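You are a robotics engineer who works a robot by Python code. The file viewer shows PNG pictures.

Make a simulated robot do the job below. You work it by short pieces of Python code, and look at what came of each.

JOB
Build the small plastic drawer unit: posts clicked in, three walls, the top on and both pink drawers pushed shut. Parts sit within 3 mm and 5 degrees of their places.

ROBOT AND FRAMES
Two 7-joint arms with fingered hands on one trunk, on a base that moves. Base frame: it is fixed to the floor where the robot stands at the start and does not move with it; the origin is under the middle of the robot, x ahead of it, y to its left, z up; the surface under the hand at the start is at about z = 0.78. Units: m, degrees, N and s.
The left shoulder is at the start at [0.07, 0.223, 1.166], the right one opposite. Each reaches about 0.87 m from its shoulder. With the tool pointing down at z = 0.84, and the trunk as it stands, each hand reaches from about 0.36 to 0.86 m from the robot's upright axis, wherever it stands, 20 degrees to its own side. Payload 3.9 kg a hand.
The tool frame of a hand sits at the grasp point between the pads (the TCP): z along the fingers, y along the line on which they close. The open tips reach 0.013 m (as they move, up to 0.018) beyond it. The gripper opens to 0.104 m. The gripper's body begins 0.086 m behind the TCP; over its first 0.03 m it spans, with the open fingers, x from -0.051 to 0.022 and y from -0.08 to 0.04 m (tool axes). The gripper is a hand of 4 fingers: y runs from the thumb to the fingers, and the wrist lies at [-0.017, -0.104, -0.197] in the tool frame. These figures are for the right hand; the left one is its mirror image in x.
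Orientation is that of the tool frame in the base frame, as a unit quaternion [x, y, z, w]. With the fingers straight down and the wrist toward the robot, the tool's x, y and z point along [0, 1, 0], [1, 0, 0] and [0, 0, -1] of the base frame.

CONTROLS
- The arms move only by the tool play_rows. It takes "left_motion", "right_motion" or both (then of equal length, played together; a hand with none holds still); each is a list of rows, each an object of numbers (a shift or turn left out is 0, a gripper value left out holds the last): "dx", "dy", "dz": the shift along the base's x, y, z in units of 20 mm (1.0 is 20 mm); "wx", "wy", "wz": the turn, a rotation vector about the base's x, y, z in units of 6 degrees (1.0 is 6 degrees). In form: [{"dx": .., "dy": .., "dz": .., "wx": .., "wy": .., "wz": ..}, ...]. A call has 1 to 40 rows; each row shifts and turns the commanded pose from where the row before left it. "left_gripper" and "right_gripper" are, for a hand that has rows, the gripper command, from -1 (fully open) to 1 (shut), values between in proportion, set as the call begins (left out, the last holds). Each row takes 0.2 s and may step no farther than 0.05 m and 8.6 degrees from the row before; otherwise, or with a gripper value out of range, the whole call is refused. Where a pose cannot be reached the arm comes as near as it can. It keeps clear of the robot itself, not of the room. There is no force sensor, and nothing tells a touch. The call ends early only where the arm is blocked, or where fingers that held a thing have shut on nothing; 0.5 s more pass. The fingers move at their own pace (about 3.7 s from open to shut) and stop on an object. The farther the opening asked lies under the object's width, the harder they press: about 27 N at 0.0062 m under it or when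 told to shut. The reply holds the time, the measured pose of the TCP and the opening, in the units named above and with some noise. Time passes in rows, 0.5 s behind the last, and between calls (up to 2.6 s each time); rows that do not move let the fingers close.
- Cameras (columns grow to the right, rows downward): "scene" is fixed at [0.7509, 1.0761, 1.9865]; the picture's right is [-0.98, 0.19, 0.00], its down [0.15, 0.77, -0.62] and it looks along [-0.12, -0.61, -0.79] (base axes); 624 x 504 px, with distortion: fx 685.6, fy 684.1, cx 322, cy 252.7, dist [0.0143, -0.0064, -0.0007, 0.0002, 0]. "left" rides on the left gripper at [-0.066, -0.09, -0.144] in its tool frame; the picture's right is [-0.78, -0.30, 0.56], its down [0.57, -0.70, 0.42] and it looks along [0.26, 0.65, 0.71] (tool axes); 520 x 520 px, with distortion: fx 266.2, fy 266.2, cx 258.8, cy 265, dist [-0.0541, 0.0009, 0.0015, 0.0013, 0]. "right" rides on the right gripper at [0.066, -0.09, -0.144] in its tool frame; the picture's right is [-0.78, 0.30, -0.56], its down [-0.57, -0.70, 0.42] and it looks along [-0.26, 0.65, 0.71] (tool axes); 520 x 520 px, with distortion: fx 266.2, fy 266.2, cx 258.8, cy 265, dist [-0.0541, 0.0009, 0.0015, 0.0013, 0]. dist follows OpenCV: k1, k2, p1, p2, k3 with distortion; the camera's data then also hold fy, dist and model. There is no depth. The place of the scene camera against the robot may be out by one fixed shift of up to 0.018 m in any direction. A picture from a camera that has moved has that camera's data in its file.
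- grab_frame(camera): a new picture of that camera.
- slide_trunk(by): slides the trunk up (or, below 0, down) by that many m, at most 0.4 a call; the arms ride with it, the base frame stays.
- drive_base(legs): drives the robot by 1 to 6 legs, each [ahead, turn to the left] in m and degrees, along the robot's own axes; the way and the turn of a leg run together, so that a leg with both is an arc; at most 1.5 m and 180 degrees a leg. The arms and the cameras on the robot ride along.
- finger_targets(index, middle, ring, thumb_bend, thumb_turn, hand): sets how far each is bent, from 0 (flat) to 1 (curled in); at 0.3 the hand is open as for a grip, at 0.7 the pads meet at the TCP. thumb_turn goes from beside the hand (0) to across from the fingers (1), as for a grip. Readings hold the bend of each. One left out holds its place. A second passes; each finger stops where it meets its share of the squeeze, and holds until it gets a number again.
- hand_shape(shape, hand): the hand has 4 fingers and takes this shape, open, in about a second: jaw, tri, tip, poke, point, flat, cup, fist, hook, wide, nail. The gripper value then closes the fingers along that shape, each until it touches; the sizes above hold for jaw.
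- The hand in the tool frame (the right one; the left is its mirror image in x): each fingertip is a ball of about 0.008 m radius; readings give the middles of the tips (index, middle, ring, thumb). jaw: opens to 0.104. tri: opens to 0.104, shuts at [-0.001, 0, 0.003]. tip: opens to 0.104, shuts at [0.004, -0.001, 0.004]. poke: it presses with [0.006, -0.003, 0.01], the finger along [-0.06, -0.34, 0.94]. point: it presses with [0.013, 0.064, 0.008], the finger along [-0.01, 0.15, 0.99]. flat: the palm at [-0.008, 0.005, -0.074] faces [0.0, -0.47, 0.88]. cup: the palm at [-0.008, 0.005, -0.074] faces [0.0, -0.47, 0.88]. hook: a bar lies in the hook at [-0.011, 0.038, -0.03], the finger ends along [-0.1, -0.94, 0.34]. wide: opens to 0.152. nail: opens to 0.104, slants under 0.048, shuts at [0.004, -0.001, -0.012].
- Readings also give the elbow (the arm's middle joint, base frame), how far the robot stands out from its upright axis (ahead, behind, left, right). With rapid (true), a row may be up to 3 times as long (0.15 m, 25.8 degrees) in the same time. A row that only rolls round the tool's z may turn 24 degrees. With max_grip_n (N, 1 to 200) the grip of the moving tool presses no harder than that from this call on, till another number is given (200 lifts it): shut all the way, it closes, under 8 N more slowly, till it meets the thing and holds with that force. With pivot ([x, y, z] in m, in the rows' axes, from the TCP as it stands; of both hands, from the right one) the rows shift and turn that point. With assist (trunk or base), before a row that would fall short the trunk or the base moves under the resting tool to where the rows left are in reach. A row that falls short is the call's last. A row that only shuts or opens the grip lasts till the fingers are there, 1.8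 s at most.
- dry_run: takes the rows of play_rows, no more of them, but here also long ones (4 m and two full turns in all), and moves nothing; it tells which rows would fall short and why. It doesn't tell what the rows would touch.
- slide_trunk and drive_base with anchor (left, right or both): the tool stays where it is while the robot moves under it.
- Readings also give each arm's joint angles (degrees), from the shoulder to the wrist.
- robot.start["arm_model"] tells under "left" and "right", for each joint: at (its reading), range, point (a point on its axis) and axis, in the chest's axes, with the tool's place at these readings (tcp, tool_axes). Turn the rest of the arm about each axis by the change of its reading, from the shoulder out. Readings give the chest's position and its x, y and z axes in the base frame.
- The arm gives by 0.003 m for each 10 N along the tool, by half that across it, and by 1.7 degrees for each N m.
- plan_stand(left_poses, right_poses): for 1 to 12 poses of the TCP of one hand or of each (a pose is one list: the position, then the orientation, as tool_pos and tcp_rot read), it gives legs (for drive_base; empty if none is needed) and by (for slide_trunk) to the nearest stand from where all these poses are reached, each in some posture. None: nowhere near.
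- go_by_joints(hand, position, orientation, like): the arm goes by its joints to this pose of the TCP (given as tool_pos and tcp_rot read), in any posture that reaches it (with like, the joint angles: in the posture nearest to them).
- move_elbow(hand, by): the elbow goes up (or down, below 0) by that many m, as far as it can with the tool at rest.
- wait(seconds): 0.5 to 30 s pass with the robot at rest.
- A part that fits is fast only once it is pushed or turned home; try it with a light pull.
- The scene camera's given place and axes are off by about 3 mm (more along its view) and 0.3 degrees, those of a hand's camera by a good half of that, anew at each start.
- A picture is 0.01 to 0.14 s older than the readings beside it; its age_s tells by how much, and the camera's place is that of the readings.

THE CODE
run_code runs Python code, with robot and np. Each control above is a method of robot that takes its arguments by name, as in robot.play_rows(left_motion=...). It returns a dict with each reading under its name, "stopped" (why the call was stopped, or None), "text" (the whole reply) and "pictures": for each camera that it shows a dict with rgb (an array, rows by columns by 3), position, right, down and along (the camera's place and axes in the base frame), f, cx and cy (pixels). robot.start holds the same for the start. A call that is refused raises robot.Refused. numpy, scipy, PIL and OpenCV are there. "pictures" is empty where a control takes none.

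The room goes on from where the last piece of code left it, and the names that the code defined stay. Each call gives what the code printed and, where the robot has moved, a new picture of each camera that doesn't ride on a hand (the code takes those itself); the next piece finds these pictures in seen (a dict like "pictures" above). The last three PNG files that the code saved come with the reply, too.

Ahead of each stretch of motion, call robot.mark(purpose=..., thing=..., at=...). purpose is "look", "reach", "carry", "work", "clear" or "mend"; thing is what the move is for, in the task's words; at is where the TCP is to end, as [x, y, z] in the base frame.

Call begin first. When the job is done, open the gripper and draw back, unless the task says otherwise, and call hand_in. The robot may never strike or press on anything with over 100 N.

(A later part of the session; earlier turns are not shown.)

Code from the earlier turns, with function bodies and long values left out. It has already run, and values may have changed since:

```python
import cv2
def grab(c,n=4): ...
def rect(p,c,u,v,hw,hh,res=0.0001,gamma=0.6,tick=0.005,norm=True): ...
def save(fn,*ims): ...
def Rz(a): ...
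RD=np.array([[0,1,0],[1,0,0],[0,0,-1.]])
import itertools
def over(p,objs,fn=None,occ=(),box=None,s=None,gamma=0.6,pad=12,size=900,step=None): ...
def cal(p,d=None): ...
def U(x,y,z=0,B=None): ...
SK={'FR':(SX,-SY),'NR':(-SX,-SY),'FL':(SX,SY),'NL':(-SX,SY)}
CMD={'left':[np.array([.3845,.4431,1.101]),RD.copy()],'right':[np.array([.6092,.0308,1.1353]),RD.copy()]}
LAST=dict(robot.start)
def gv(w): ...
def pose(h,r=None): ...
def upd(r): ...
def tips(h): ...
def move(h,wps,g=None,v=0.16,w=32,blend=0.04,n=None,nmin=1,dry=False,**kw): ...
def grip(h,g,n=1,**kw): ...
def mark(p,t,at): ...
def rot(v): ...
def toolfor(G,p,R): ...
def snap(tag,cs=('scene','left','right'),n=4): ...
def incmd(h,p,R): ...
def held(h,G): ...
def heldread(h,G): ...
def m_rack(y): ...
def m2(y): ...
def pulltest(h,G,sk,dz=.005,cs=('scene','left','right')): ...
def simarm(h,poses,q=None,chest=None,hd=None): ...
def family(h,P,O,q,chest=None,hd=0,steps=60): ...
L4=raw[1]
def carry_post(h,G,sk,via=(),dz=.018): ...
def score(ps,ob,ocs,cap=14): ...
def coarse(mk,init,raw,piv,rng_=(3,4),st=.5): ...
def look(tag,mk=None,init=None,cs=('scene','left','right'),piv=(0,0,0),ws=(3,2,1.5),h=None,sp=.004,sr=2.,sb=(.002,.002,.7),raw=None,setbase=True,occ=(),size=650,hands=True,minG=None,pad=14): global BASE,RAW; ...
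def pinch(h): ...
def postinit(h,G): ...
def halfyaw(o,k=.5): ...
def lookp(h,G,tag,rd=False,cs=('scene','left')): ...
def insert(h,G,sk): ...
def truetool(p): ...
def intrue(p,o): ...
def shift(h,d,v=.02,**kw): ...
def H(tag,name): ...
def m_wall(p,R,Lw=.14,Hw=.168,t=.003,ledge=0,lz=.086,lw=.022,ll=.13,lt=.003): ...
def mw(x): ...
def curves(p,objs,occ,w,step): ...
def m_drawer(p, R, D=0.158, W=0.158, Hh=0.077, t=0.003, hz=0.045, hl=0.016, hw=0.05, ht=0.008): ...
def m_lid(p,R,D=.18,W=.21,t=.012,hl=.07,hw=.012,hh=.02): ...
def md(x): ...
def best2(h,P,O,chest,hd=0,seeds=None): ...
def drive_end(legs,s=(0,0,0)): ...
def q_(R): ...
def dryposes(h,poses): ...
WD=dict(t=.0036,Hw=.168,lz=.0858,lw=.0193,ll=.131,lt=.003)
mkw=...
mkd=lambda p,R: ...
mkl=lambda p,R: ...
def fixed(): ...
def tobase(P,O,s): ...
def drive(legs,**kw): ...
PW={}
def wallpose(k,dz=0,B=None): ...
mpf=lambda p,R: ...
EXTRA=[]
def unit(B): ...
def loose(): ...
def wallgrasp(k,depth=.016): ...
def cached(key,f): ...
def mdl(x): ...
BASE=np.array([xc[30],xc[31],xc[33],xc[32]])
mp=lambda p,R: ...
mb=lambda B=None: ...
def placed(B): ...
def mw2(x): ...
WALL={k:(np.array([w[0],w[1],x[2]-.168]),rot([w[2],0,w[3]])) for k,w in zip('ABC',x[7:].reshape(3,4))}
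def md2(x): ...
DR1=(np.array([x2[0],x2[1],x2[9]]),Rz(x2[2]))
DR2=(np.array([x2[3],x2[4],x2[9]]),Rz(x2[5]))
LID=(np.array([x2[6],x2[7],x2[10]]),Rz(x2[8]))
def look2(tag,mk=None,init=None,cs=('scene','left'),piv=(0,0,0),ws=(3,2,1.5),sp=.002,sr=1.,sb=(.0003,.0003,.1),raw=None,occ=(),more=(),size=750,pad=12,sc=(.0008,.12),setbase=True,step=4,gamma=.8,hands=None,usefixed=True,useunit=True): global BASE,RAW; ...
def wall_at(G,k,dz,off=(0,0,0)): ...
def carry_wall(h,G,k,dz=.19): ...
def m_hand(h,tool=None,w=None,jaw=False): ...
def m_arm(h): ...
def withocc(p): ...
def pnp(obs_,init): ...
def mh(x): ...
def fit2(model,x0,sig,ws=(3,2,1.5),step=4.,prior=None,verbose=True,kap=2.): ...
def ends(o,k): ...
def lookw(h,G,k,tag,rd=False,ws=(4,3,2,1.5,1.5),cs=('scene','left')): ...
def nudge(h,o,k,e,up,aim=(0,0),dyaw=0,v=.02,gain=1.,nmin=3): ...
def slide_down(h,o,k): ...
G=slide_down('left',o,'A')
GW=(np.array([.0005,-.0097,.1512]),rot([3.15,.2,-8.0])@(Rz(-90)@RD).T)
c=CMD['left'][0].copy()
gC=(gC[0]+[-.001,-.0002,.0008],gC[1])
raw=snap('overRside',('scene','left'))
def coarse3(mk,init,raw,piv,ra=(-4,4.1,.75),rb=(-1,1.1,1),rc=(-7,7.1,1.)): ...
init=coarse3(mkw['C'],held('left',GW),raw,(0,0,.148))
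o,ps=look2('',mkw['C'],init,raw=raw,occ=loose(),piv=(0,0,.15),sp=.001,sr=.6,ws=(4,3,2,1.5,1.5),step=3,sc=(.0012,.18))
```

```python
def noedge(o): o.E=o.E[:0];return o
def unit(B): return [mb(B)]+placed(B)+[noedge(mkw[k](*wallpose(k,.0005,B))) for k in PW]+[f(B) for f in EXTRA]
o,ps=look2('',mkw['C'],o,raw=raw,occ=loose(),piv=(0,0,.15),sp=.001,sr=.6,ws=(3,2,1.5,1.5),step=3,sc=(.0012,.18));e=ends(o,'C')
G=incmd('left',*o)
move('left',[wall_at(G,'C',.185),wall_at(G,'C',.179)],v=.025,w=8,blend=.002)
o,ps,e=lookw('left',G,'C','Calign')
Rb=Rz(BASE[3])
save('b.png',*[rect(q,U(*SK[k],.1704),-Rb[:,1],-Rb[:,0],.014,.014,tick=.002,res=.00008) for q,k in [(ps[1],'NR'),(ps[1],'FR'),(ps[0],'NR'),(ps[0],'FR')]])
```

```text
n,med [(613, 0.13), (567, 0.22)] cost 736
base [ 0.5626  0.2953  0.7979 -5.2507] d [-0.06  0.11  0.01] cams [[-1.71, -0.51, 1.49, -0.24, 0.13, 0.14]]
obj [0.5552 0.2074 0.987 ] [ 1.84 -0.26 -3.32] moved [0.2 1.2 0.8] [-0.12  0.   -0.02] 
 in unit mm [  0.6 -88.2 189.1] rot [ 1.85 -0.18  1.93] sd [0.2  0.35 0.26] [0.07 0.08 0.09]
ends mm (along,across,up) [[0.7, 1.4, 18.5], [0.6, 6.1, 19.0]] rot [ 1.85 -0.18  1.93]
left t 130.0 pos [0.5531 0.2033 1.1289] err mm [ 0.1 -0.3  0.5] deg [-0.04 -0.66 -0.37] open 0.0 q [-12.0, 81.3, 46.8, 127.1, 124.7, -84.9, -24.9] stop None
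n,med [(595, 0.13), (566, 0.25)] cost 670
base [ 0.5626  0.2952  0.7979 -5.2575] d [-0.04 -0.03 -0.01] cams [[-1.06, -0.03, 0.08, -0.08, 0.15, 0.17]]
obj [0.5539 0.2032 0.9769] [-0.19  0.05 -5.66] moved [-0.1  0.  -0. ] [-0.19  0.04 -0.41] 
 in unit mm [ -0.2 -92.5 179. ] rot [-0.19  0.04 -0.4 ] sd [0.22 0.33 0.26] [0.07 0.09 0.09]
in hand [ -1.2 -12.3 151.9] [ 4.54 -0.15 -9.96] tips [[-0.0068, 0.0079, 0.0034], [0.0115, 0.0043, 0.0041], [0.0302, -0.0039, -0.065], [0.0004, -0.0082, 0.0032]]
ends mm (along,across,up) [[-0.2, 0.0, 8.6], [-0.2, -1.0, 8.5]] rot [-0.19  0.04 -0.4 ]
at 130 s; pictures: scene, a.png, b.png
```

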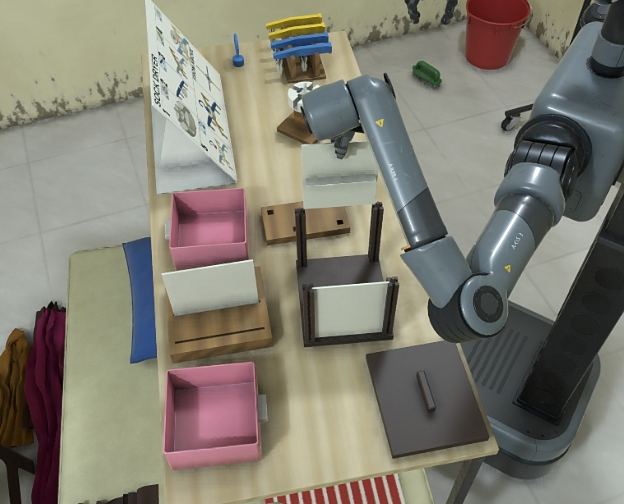

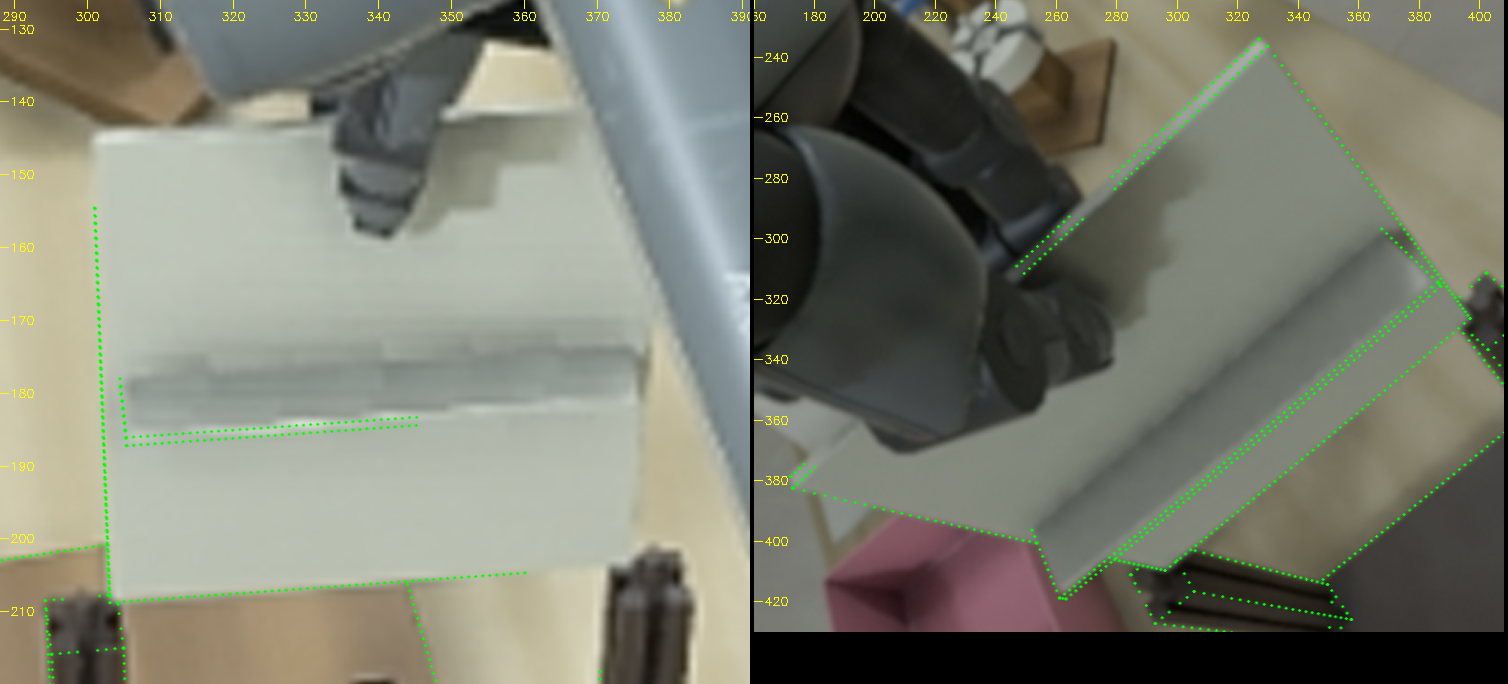

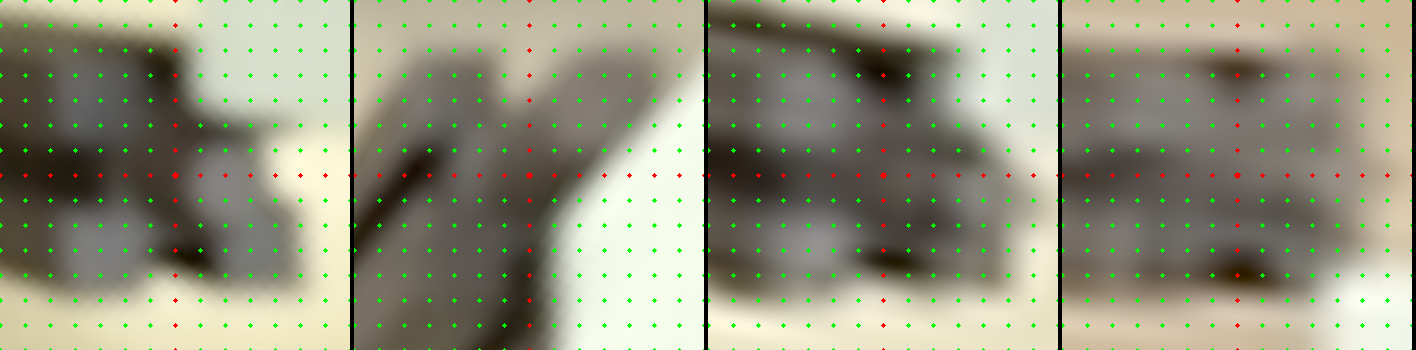

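```python
def try_enter(h,o,e,k,aim=(0,.0002)):
    if np.abs(e[:,:2]-aim).max()>.00075: return None
    G=incmd(h,*o);d=(np.array(aim)-e.mean(0)[:2])*.6
    move(h,[CMD[h][0]+wallpose(k)[1]@np.r_[d,-.004-e[:,2].mean()]],v=.02,nmin=3)
    return lookw(h,G,k,k+'enter')
G=nudge('left',o,'C',e,.0016,aim=(0,.0002))
o,ps,e=lookw('left',G,'C','Cmouth',ws=(3,2,1.5,1.5))
r=try_enter('left',o,e,'C')
if r: o,ps,e=r
```

```text
left t 131.0 pos [0.5531 0.2055 1.1221] err mm [-0.1  1.3  0.7] deg [-0.   -0.41 -0.22] open 0.0 q [-12.8, 80.3, 46.7, 128.0, 123.6, -84.3, -24.7] stop None
n,med [(592, 0.13), (575, 0.25)] cost 663
base [ 0.5625  0.2953  0.7979 -5.2567] d [-0.02  0.03  0.  ] cams [[-0.56, -0.55, 0.86, -0.08, 0.09, 0.15]]
obj [0.5531 0.2033 0.9698] [-0.4   0.03 -4.45] moved [-1.1 -0.1 -0.1] [-0.21 -0.04  0.8 ] 
 in unit mm [ -0.9 -92.5 171.9] rot [-0.4   0.01  0.8 ] sd [0.21 0.3  0.24] [0.06 0.09 0.09]
in hand [ -1.2 -12.2 151.8] [  4.42   0.01 -10.63] tips [[-0.0068, 0.0079, 0.0034], [0.0115, 0.0043, 0.0041], [0.0302, -0.0039, -0.065], [0.0004, -0.0082, 0.0032]]
ends mm (along,across,up) [[-0.9, -1.4, 1.5], [-0.9, 0.5, 1.4]] rot [-0.4   0.01  0.8 ]
at 131 s; pictures: scene, a.png
```

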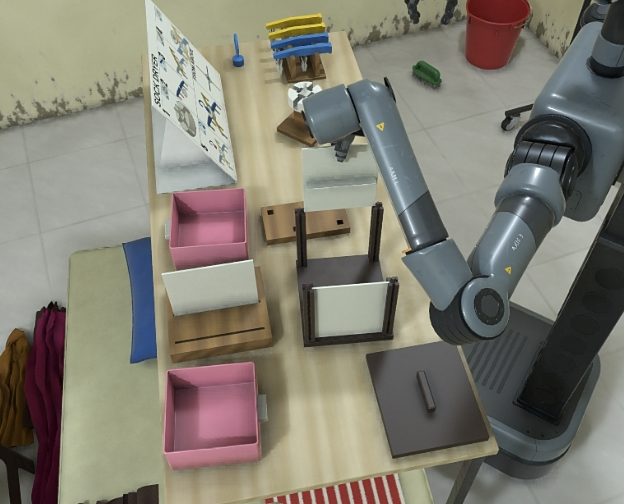

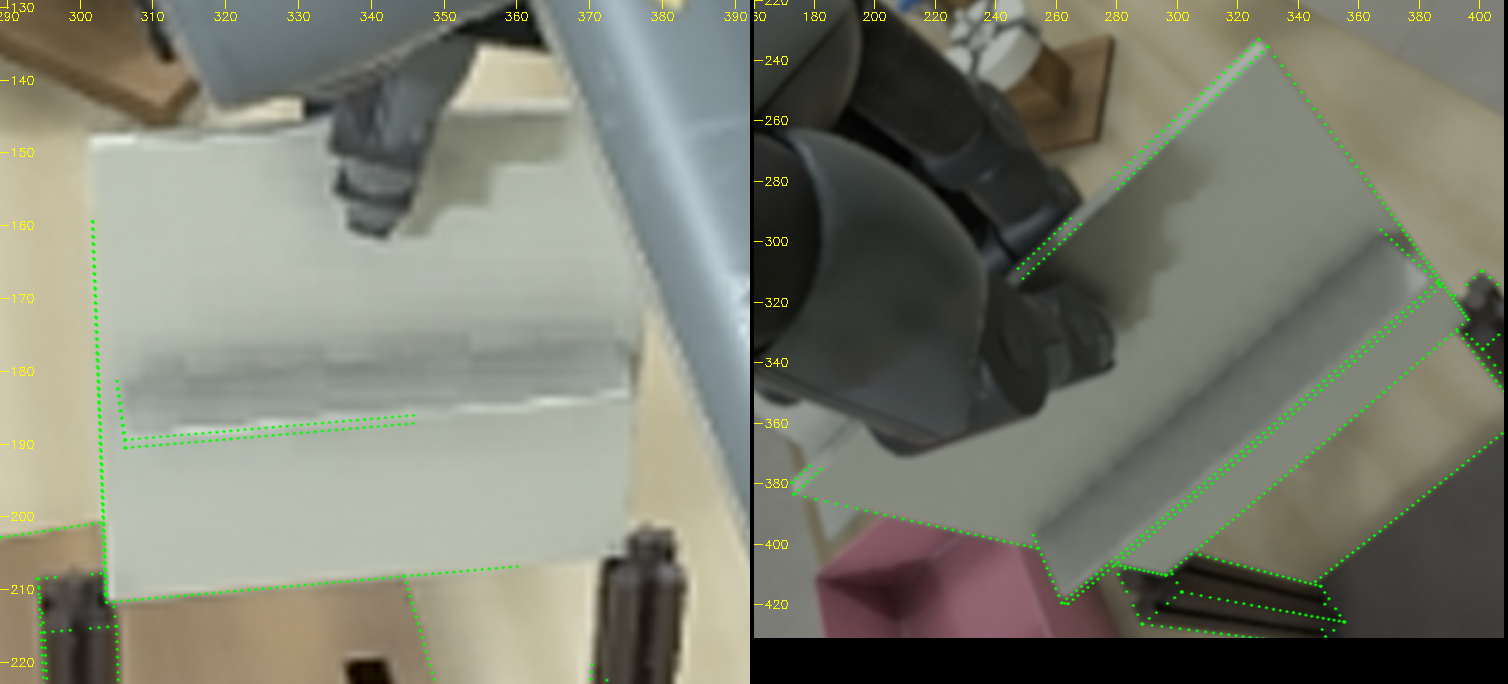

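```python
oc=[withocc(q)+unit(BASE) for q in ps]
def mh(x): return [(q,[m_wall(o[0]+x[:3],rot(x[3:6])@o[1],.1405,.1684,.003,1,*x[6:])],c_) for q,c_ in zip(ps,oc)]
x,sd=fit2(mh,np.r_[np.zeros(6),.087,.0195,.131,.003],[.001]*3+[.3]*3+[.002,.001,.001,.0005],ws=(2,1.5,1.5),step=2);print(x,sd)
WD.update(lz=x[6],lw=x[7],ll=x[8],lt=x[9])
o,ps=look2('',mkw['C'],o,raw=RAW,occ=loose(),piv=(0,0,.15),sp=.001,sr=.6,ws=(2,1.5,1.5),step=3,sc=(.0012,.18));e=ends(o,'C')
G=nudge('left',o,'C',e,.0012,aim=(0,.0002),nmin=2,gain=.9)
o,ps,e=lookw('left',G,'C','Cmouth2',ws=(3,2,1.5,1.5))
r=try_enter('left',o,e,'C')
if r: o,ps,e=r
```

```text
n,med [(119, 0.13), (431, 0.13)] cost 131
[-0.0001  0.0002  0.0002 -0.0107  0.0522 -0.0641  0.0859  0.0187  0.1298  0.003 ] [0.0001 0.0001 0.0001 0.0319 0.0632 0.0563 0.0003 0.0002 0.0003 0.0002]
n,med [(590, 0.13), (577, 0.13)] cost 547
base [ 0.5626  0.2953  0.7979 -5.2517] d [0.02 0.01 0.  ] cams [[-0.41, -0.25, 0.75, -0.05, 0.07, 0.14]]
obj [0.5531 0.2036 0.97  ] [-0.49  0.04 -4.5 ] moved [-0.   0.5  0.2] [-0.08  0.01 -0.04] 
 in unit mm [ -1.  -92.2 172.1] rot [-0.49  0.01  0.75] sd [0.21 0.28 0.23] [0.06 0.08 0.08]
ends mm (along,across,up) [[-1.0, -1.1, 1.7], [-1.0, 0.7, 1.7]] rot [-0.49  0.01  0.75]
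left t 131.7 pos [0.5544 0.2061 1.1219] err mm [0.2 1.6 1. ] deg [-0.02 -0.54  0.01] open 0.0 q [-12.6, 80.4, 46.3, 127.5, 123.8, -84.6, -25.5] stop None
n,med [(587, 0.13), (579, 0.13)] cost 556
base [ 0.5625  0.2953  0.7979 -5.2686] d [-0.02  0.01 -0.02] cams [[-0.3, -0.08, 0.81, -0.11, 0.02, 0.14]]
obj [0.5557 0.2035 0.9691] [-0.75 -0.35 -4.3 ] moved [ 0.6  0.5 -0.5] [-0.25 -0.4   0.87] 
 in unit mm [  1.6 -92.  171.1] rot [-0.74 -0.38  0.97] sd [0.21 0.27 0.23] [0.06 0.08 0.08]
in hand [ -0.3 -11.8 151.4] [  4.12   0.4  -11.29] tips [[-0.0068, 0.0079, 0.0034], [0.0104, 0.0035, 0.0031], [0.0302, -0.0039, -0.065], [0.0004, -0.0082, 0.0032]]
ends mm (along,across,up) [[1.6, -1.2, 0.3], [1.6, 1.2, 1.2]] rot [-0.74 -0.38  0.97]
at 132 s; pictures: scene, a.png
```

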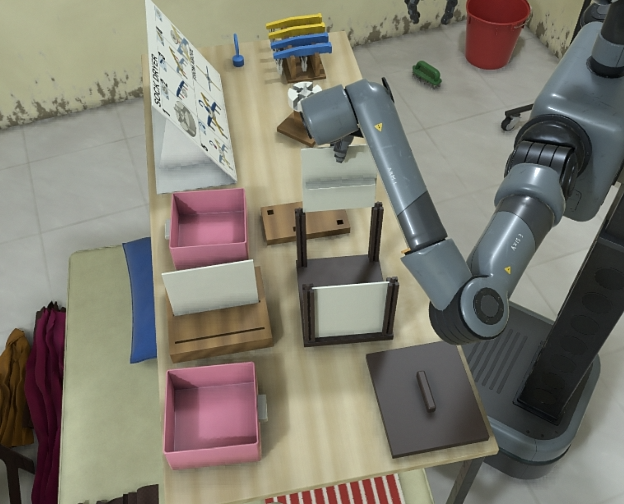

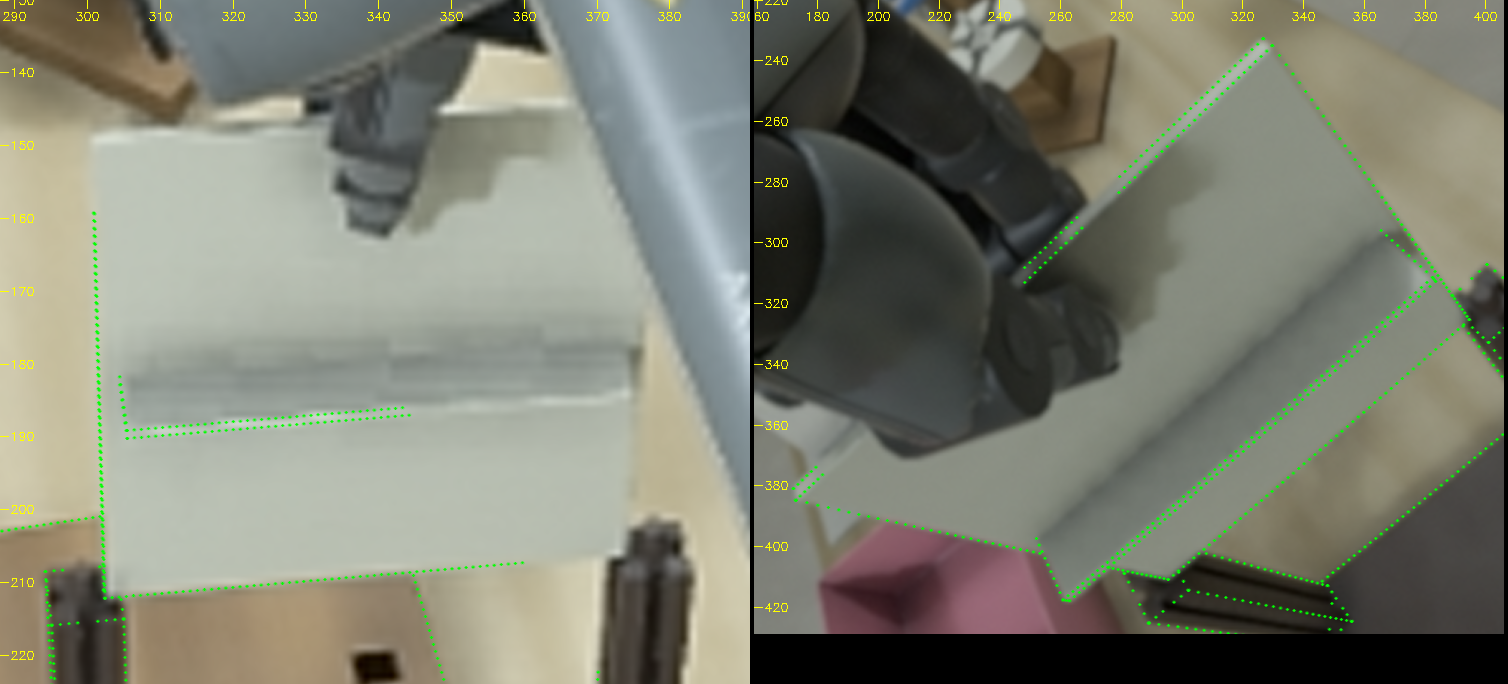

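```python
G=incmd('left',*o)
upd(robot.wait(seconds=1.5))
o,ps,e=lookw('left',G,'C','Cwait')
```

```text
n,med [(587, 0.13), (580, 0.13)] cost 556
base [ 0.5626  0.2953  0.7979 -5.2477] d [0.04 0.   0.02] cams [[-0.74, 0.43, 0.49, -0.06, 0.02, 0.07]]
obj [0.556  0.2033 0.9695] [-0.93 -0.34 -4.01] moved [0.4 0.2 0.4] [-0.17  0.    0.29] 
 in unit mm [  1.9 -92.2 171.5] rot [-0.91 -0.38  1.24] sd [0.21 0.27 0.23] [0.06 0.08 0.08]
in hand [ -0.1 -11.6 151.4] [  4.     0.49 -11.55] tips [[-0.0068, 0.0079, 0.0034], [0.0104, 0.0035, 0.0031], [0.0302, -0.0039, -0.065], [-0.0013, -0.0076, 0.0033]]
ends mm (along,across,up) [[1.9, -1.7, 0.7], [1.9, 1.3, 1.6]] rot [-0.91 -0.38  1.24]
at 133 s; pictures: scene, a.png
```

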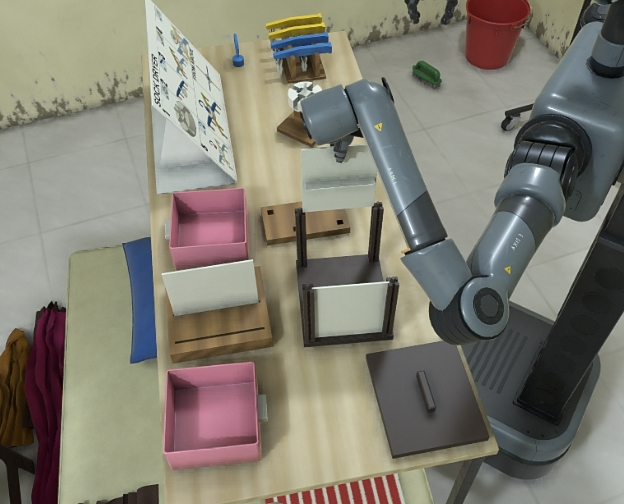

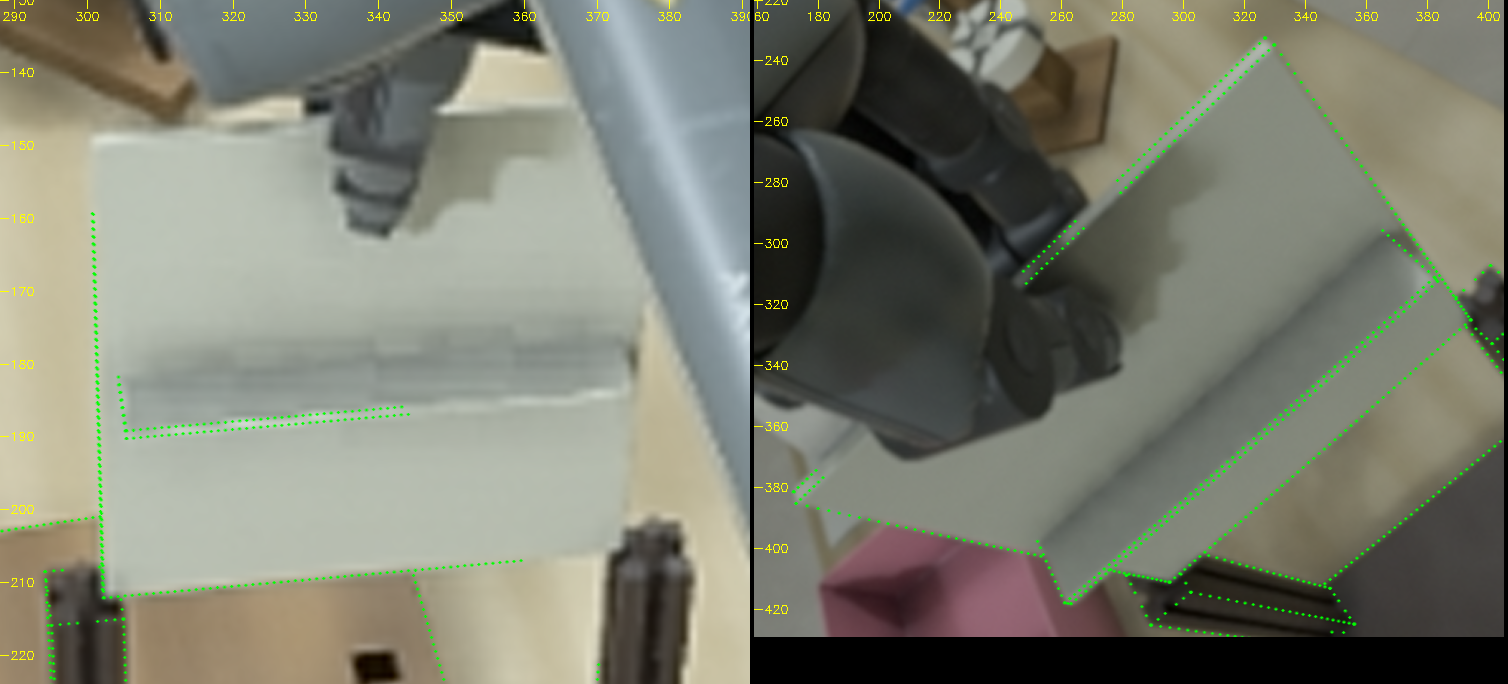

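```python
G=nudge('left',o,'C',e,.0015,aim=(0,.0002),nmin=2,gain=.9,dyaw=-.2)
o,ps,e=lookw('left',G,'C','Cmouth3',ws=(3,2,1.5,1.5))
r=try_enter('left',o,e,'C')
if r: o,ps,e=r
```

```text
left t 133.9 pos [0.5533 0.2062 1.1208] err mm [ 0.7  1.1 -0.5] deg [-0.03 -0.49 -0.07] open 0.0 q [-12.2, 80.5, 45.9, 127.2, 124.6, -85.1, -26.5] stop None
n,med [(586, 0.13), (575, 0.13)] cost 560
base [ 0.5626  0.2953  0.7979 -5.2447] d [0.01 0.01 0.  ] cams [[-1.14, 0.07, 0.39, -0.05, -0.02, 0.01]]
obj [0.5556 0.2033 0.9695] [-1.   -0.56 -5.52] moved [ 0.6 -0.3 -0.3] [-0.06 -0.24 -0.19] 
 in unit mm [  1.4 -92.3 171.6] rot [-0.97 -0.61 -0.27] sd [0.22 0.27 0.23] [0.06 0.08 0.08]
in hand [  1.  -11.6 151.5] [  4.01   0.76 -11.27] tips [[-0.0068, 0.0079, 0.0034], [0.0104, 0.0035, 0.0031], [0.0302, -0.0039, -0.065], [-0.0001, -0.0081, 0.0025]]
ends mm (along,across,up) [[1.4, 0.0, 0.4], [1.4, -0.6, 1.9]] rot [-0.97 -0.61 -0.27]
at 134 s; pictures: scene, a.png
```

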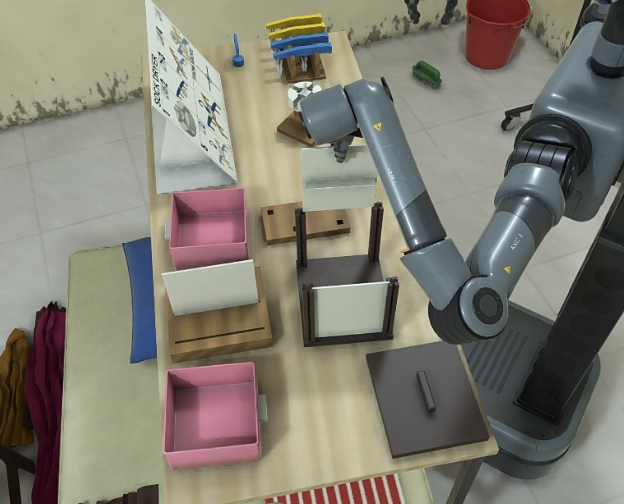

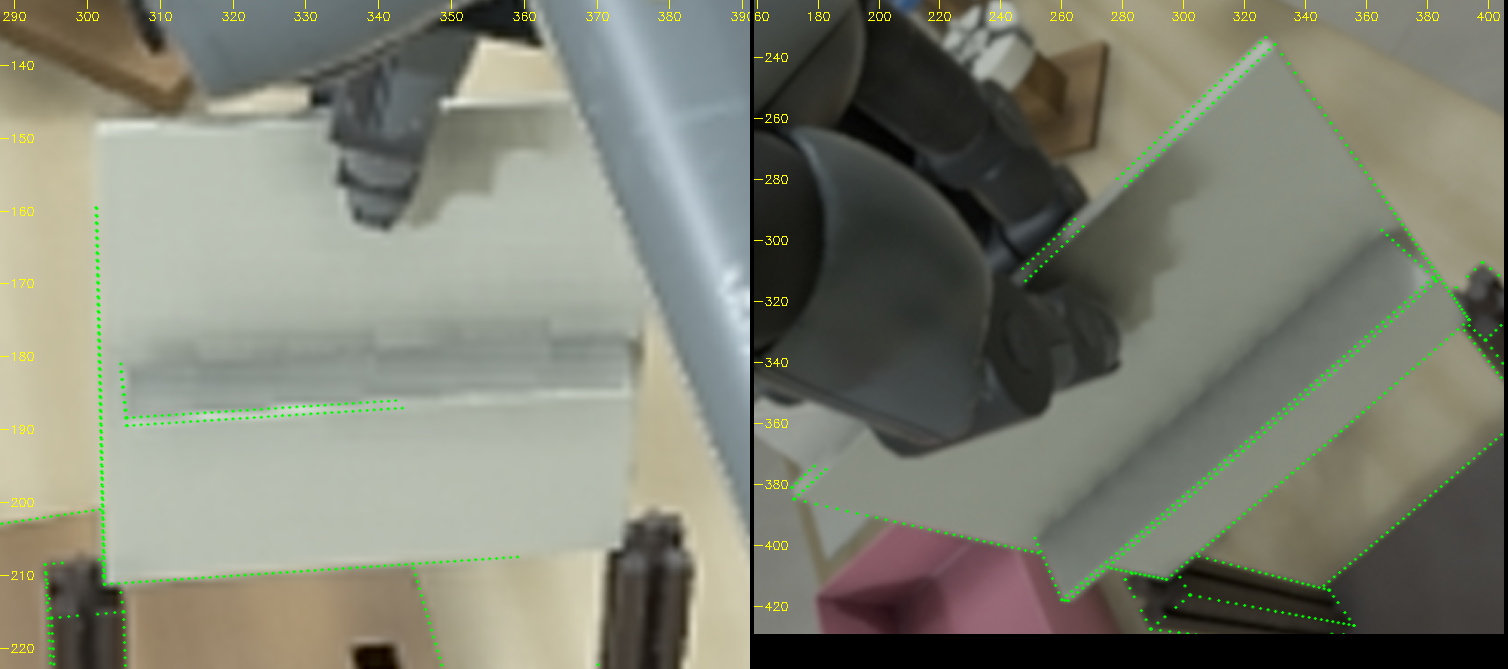

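```python
G=incmd('left',*o);c=CMD['left'][0];Rb=Rz(BASE[3])
move('left',[c+Rb@[-.0015,.0004,-.0005],c+Rb@[-.0016,.0004,-.0052]],v=.008,blend=.0005)
o,ps,e=lookw('left',G,'C','Center')
```

```text
left t 135.4 pos [0.5506 0.2064 1.1164] err mm [-0.4  0.8  0.3] deg [-0.01 -0.38 -0.07] open 0.0 q [-12.7, 79.7, 45.9, 128.1, 124.0, -84.9, -26.5] stop None
n,med [(582, 0.13), (576, 0.13)] cost 548
base [ 0.5626  0.2953  0.7979 -5.2543] d [ 0.02  0.   -0.01] cams [[-0.38, 0.68, 0.06, -0.02, 0.01, 0.07]]
obj [0.5543 0.204  0.9642] [-0.96 -0.99 -5.59] moved [-0.8  0.1 -0.1] [ 0.05 -0.43 -0.08] 
 in unit mm [  0.1 -91.7 166.3] rot [-0.92 -1.04 -0.33] sd [0.23 0.28 0.23] [0.06 0.08 0.08]
in hand [  2.  -12.  151.5] [  4.11   1.19 -11.29] tips [[-0.0068, 0.0079, 0.0034], [0.0104, 0.0035, 0.0031], [0.0302, -0.0039, -0.065], [-0.0001, -0.0081, 0.0025]]
ends mm (along,across,up) [[0.1, 0.7, -5.4], [0.1, -0.1, -2.9]] rot [-0.92 -1.04 -0.33]
at 135 s; pictures: scene, a.png
```

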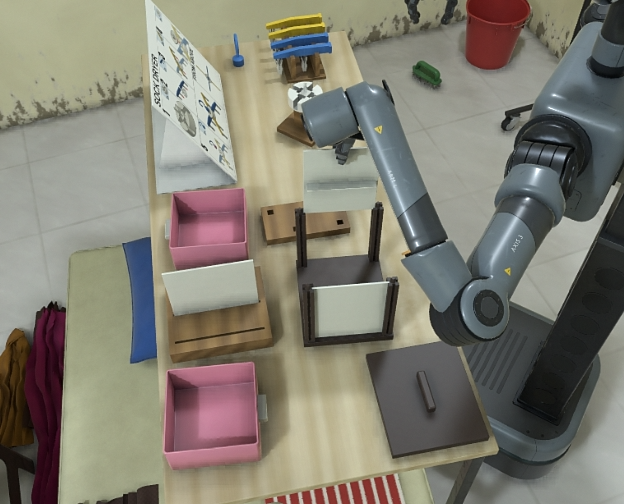

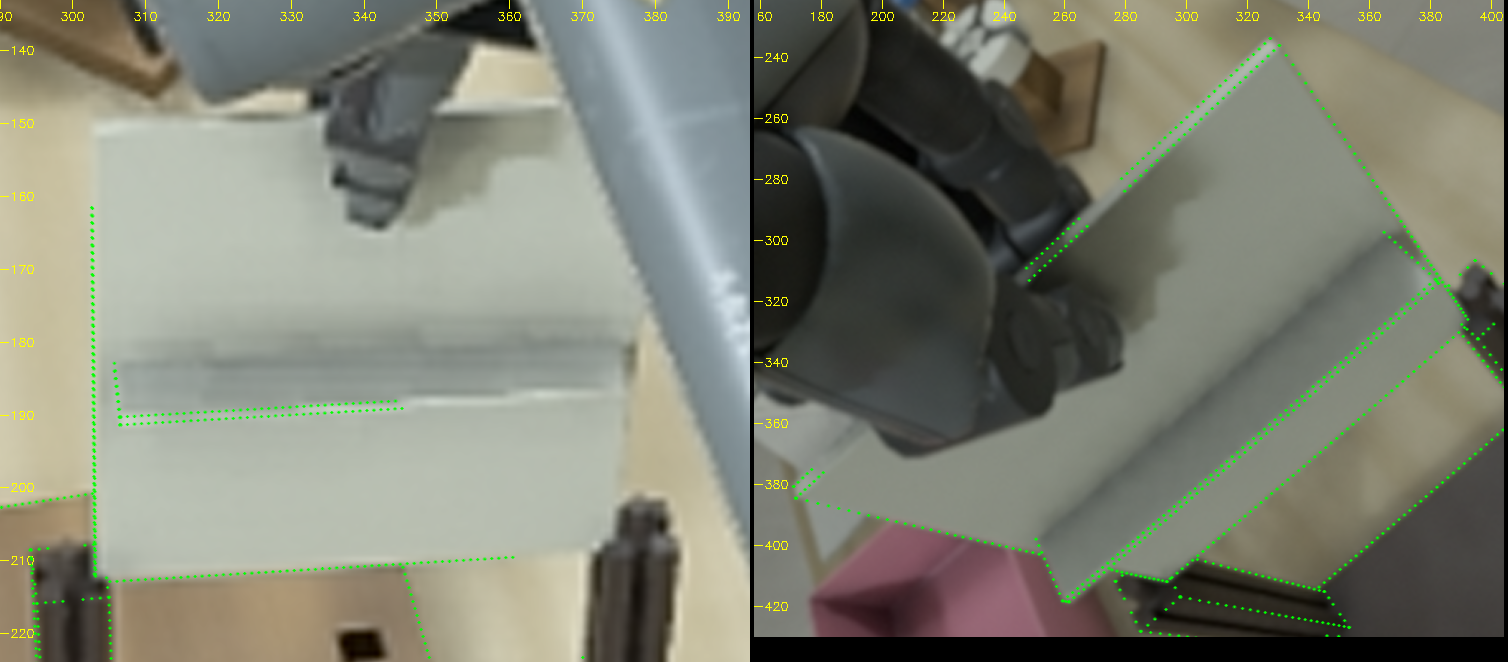

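```python
Gt=incmd('left',*o);dryposes('left',[wall_at(Gt,'C',z) for z in (.15,.08,-.003)])
G=slide_down('left',o,'C');print(LAST['left_elbow'])
o,ps,e=lookw('left',G,'C','Cdown',rd=True)
```

```text
every row is in reach
left t 137.5 pos [0.5552 0.2045 1.0307] err mm [ 1.8  1.9 -0.2] deg [-0.32 -0.5  -0.45] open 0.0 q [-19.3, 74.1, 37.5, 132.1, 114.8, -78.4, -32.6] stop None
left t 139.5 pos [0.553  0.2041 0.9509] err mm [-0.4  1.5  3.5] deg [-0.46 -0.7  -0.31] open 0.0 q [-23.8, 71.3, 27.1, 132.6, 106.3, -70.3, -39.2] stop None
[0.4038, 0.5995, 1.0915]
n,med [(451, 0.13), (580, 0.13)] cost 553
base [ 0.5625  0.2953  0.7979 -5.2739] d [-0.08  0.01 -0.02] cams [[0.41, 0.75, 0.3, 0.02, -0.02, -0.06]]
obj [0.5547 0.2047 0.7995] [-0.02 -0.18 -5.37] moved [ 0.4 -0.3  0.5] [0.38 0.57 0.19] 
 in unit mm [  0.5 -90.9   1.6] rot [-0.01 -0.18 -0.1 ] sd [0.27 0.21 0.22] [0.06 0.17 0.12]
in hand [  1.3 -13.4 150.7] [  4.53   0.96 -11.42] tips [[-0.0073, 0.007, 0.0044], [0.0104, 0.0035, 0.0031], [0.0302, -0.0039, -0.065], [-0.0001, -0.0081, 0.0025]]
ends mm (along,across,up) [[0.5, 1.2, -169.1], [0.5, 1.0, -168.6]] rot [-0.01 -0.18 -0.1 ]
at 139 s; pictures: scene, a.png
```

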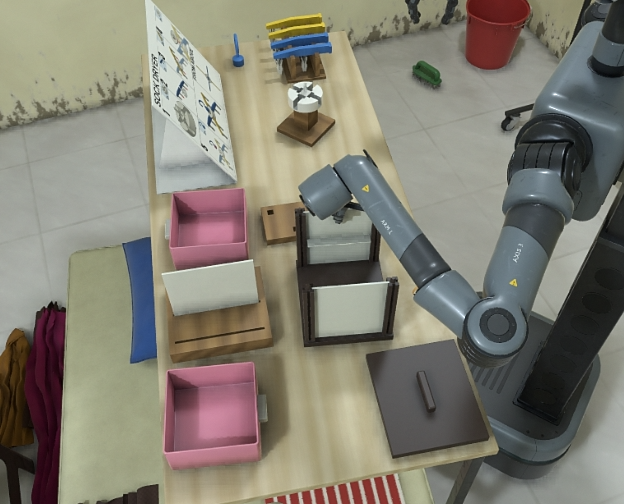

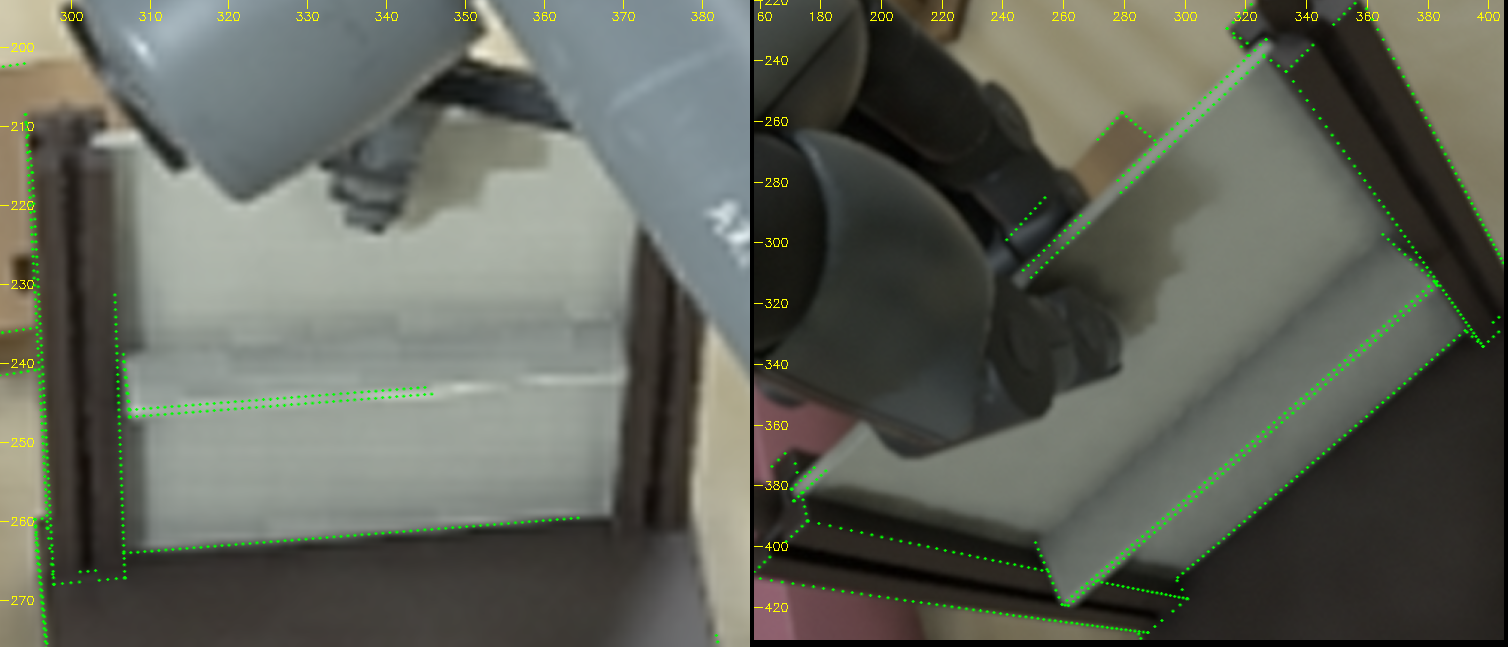

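```python
GW=(np.array([.0005,-.0105,.1515]),rot([3.7,.4,-9.5])@(Rz(-90)@RD).T)
c=CMD['left'][0].copy();mark('clear','wall',c+[0,0,.08])
move('left',[c+[0,0,.003]],g=gv(.024),n=2);PW['C']=1
gB=toolfor(GW,*WALL['B']);gB=(gB[0]+[-.001,-.0014,.0008],gB[1]);print(gB[0])
mark('reach','wall',gB[0])
move('left',[(c+[0,0,.04],CMD['left'][1]),c+[0,0,.085],(gB[0]+[0,0,.09],gB[1]),gB[0]+[0,0,.036]],blend=[.02,.025,.03])
raw=snap('overB',('scene','left'));raw[1]['mask']=L4['mask']
o,ps=look2('overB',mkw['B'],WALL['B'],raw=raw,more=[mkd(*DR1),mkd(*DR2)],piv=(0,0,.15),sp=.0005,sr=.2,ws=(4,3,2,1.5),sb=(.001,.001,.3));intrue(ps[1],o)
s0=LAST['robot x, y, heading'];Y0=Rz(BASE[3])@RD
lidg=(LID[0]+[0,0,.029],RD);d2g=(DR2[0]+DR2[1]@[-.087,0,.049],DR2[1]@RD)
for nm,legs in [('rev.2',[[-.2,0]]),('rev.25',[[-.25,0]]),('turn',[[0,37]]),('arc',[[-.15,25]])]:
    s=drive_end(legs,s0);print(nm,s)
    f=lambda P,O,tz=0:tobase(np.array(P)-[0,0,tz],O,s)
    dryposes('left',[(gB[0]+[0,0,.2],gB[1]),f(*wall_at(GW,'B',.2)),f(*wall_at(GW,'B',0)),f(lidg[0]+[0,0,.22],RD,.12),f(*lidg,.12),f(lidg[0]+[0,0,.22],RD,.12),f(U(0,0,.2),Y0,.12),f(*d2g,.06),f(U(-.26,0,.055),Y0,.25),f(U(-.26,0,.14),Y0,.3)])
```

```text
left t 140.3 pos [0.5532 0.204  0.9505] err mm [-0.2  1.4  0.1] deg [-0.31 -0.49 -0.32] open 0.0046 q [-23.8, 71.3, 27.2, 132.7, 106.4, -70.4, -39.1] stop None
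[0.8205 0.2845 0.9392]
left t 144.0 pos [0.8222 0.2853 0.9751] err mm [ 1.7  0.8 -0.1] deg [ 0.2  -0.42 -0.19] open 0.0252 q [28.5, 74.4, -4.0, 65.0, 106.7, -90.8, -66.9] stop None
n,med [(614, 0.24), (658, 0.15)] cost 565
base [ 0.5625  0.2954  0.7979 -5.269 ] d [-0.05  0.08  0.  ] cams [[0.59, -0.06, 0.15, -0.03, -0.08, 0.2]]
obj [0.8215 0.2864 0.787 ] [-0.09  0.06  0.  ] moved [-0.2  0.1  0.5] [-0.12  0.06 -0.18] 
 in unit mm [258.8  14.8 -10.9] rot [-0.1   0.06  5.27] sd [0.16 0.17 0.32] [0.13 0.1  0.1 ]
tool err mm [0.9 0.5 0.2] [ 0.11 -0.46 -0.25]
rev.2 [ -0.0959   0.3787 -42.5   ]
left hand would fall short: row 5, 6 (row 5: the arm would meet the robot's body; short by 0.216 m and 0.0 degrees; another posture of the arm reaches the last pose; with assist the robot looks for a place from which the rows are in reach)
rev.25 [ -0.1327   0.4125 -42.5   ]
every row is in reach
turn [ 0.0516  0.2436 -5.5   ]
left hand would fall short: row 4, 5, 6, 7 (row 4: the arm would meet the robot's body; short by 0.072 m and 3.0 degrees; another posture of the arm reaches the last pose; with assist the robot looks for a place from which the rows are in reach)
arc [ -0.0773   0.318  -17.5   ]
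every row is in reach
at 144 s; pictures: scene, a.png
```

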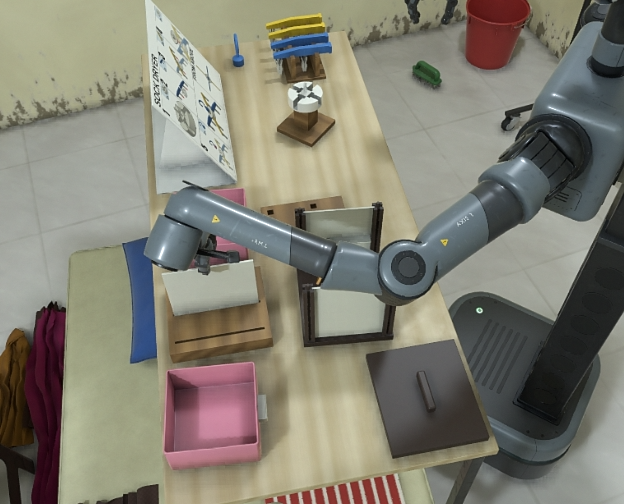

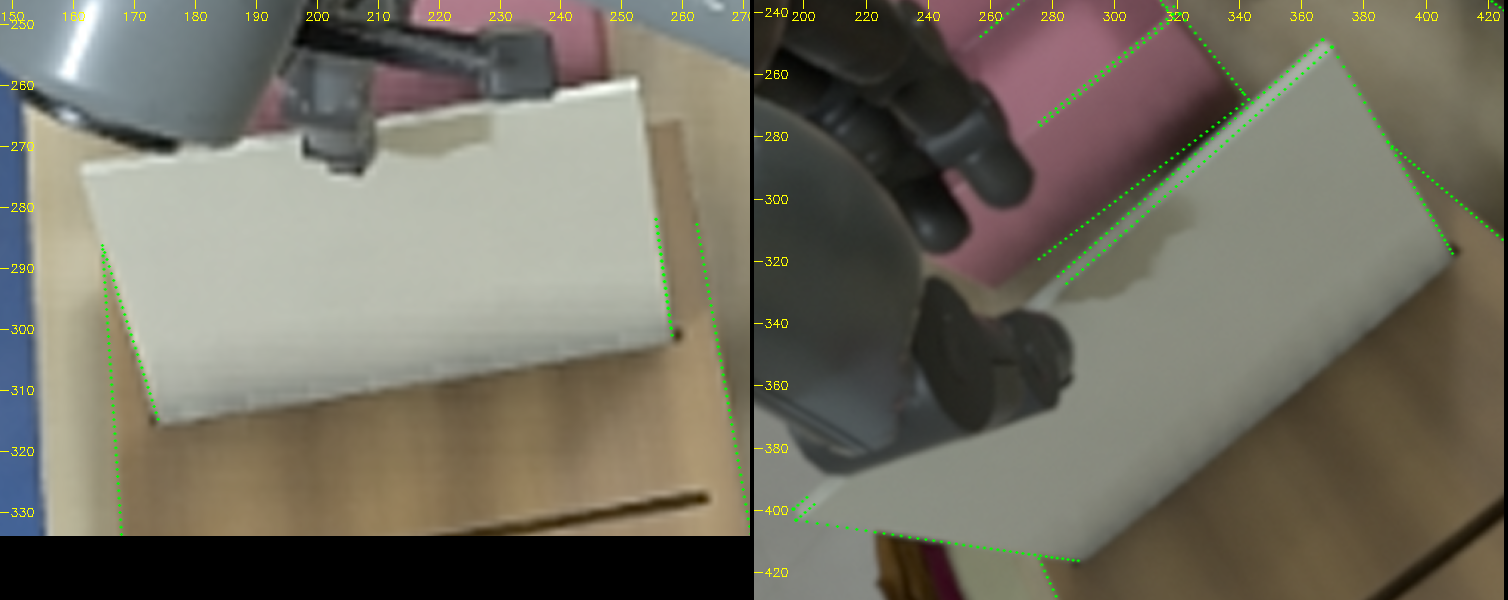

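```python
move('left',[gB[0]+[0,.0003,0]],v=.08)
grip('left',1);tips('left')
tp,tR=wall_at(GW,'B',.215);c=CMD['left'][0]
mark('carry','wall',wall_at(GW,'B',0)[0])
dxy=np.r_[drive_end([[-.25,0]],s0)[:2]-s0[:2],0]
move('left',[(c+[0,0,.04],CMD['left'][1]),(c+[0,0,.12],Rz(8)@CMD['left'][1]),(tp-dxy,tR)],v=.15,w=34,blend=[.02,.06]);INRACK=[]
p=grab('left',1);over(cal(p),[mkw['B'](*held('left',GW))],'a.png',box=(100,150,520,520),size=600)
print(LAST['left_elbow']);tips('left')
```

```text
left t 145.2 pos [0.8207 0.2849 0.9405] err mm [0.2 0.1 1.3] deg [ 0.2  -0.42 -0.19] open 0.0252 q [26.3, 72.9, -5.5, 64.5, 106.7, -87.7, -69.5] stop None
left t 147.1 pos [0.8208 0.285  0.9403] err mm [0.3 0.2 1.1] deg [ 0.2  -0.42 -0.19] open 0.0011 q [26.2, 73.0, -5.5, 64.5, 106.8, -87.6, -69.5] stop None
left tips [[-0.0077, 0.0093, 0.004], [0.0102, 0.0058, 0.0023], [0.0304, -0.0067, -0.0593], [0.0002, -0.006, 0.0023]] bend [0.7, 0.71, 0.99, 0.7, 1.0]
left t 151.2 pos [0.8253 0.1195 1.1658] err mm [1.3 0.5 1. ] deg [ 0.57 -0.13 -0.25] open 0.001 q [59.3, 74.7, -31.0, 92.4, 56.9, -89.5, 49.7] stop None
[0.5473, 0.4212, 1.1859]
left tips [[-0.0077, 0.0093, 0.004], [0.0102, 0.0058, 0.0023], [0.0301, -0.0039, -0.0638], [0.0002, -0.006, 0.0023]] bend [0.7, 0.71, 1.0, 0.7, 1.0]
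at 151 s; pictures: scene, a.png
```

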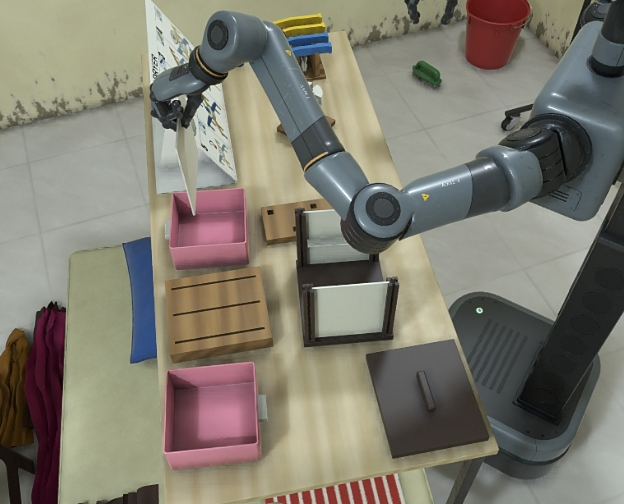

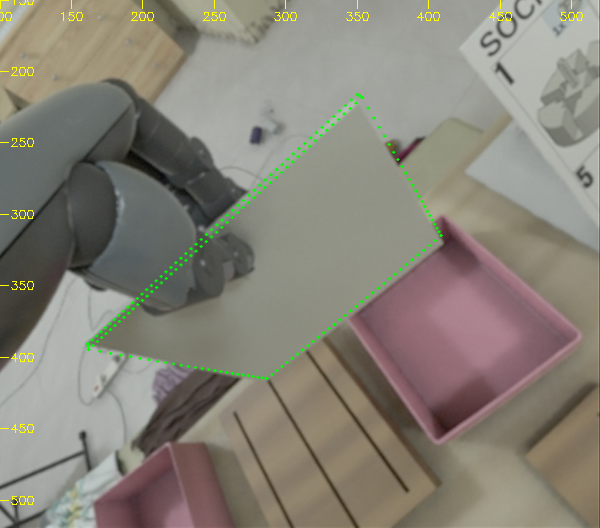

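```python
drive([[-.25,0]])
raw=snap('overBack',('scene','left'))
o,ps=look2('',mkw['B'],heldread('left',GW),raw=raw,occ=loose(),piv=(0,0,.15),sp=.0015,sr=.8,ws=(6,4,3,2,1.5,1.5),step=3,sc=(.0015,.2));e=ends(o,'B');intrue(ps[1],o)
```

```text
base [-0.1293, 0.4148, -42.5] chest [-0.1291  0.4107  1.1667] dh -0.15 None
left t 153.2 pos [0.6432 0.2853 1.1649] err mm [2.8 1.8 0.1] deg [ 0.52  0.12 -0.35] open 0.001 q [59.2, 74.6, -31.0, 92.3, 56.9, -89.5, 49.6] stop None
right t 153.2 pos [ 0.0762 -0.0472  1.0877] err mm [ 2.9  1.8 -2.7] deg [ 0.03  0.19 -0.17] open 0.0455 q [68.5, 105.4, -51.7, 124.9, -81.2, 58.8, -156.5] stop None
n,med [(588, 0.13), (454, 0.24)] cost 603
base [ 0.5627  0.2954  0.7979 -5.2375] d [0.18 0.01 0.03] cams [[1.14, 0.19, 1.75, 0.01, 0.02, -0.23]]
obj [0.639  0.2862 1.0096] [ 1.73  1.1  83.35] moved [-0.8 -1.2 -3.5] [ 1.67  0.2  -0.87] 
 in unit mm [ 76.9  -2.2 211.7] rot [ 1.69  1.19 88.59] sd [0.38 0.17 0.31] [0.04 0.08 0.07]
ends mm (along,across,up) [[-2.2, 2.2, 40.9], [-2.2, -2.0, 41.7]] rot [ 1.84 -0.32 -1.41]
tool err mm [ 2.9  1.1 -1.9] [ 0.36  0.11 -0.2 ]
at 153 s; pictures: scene, a.png
```

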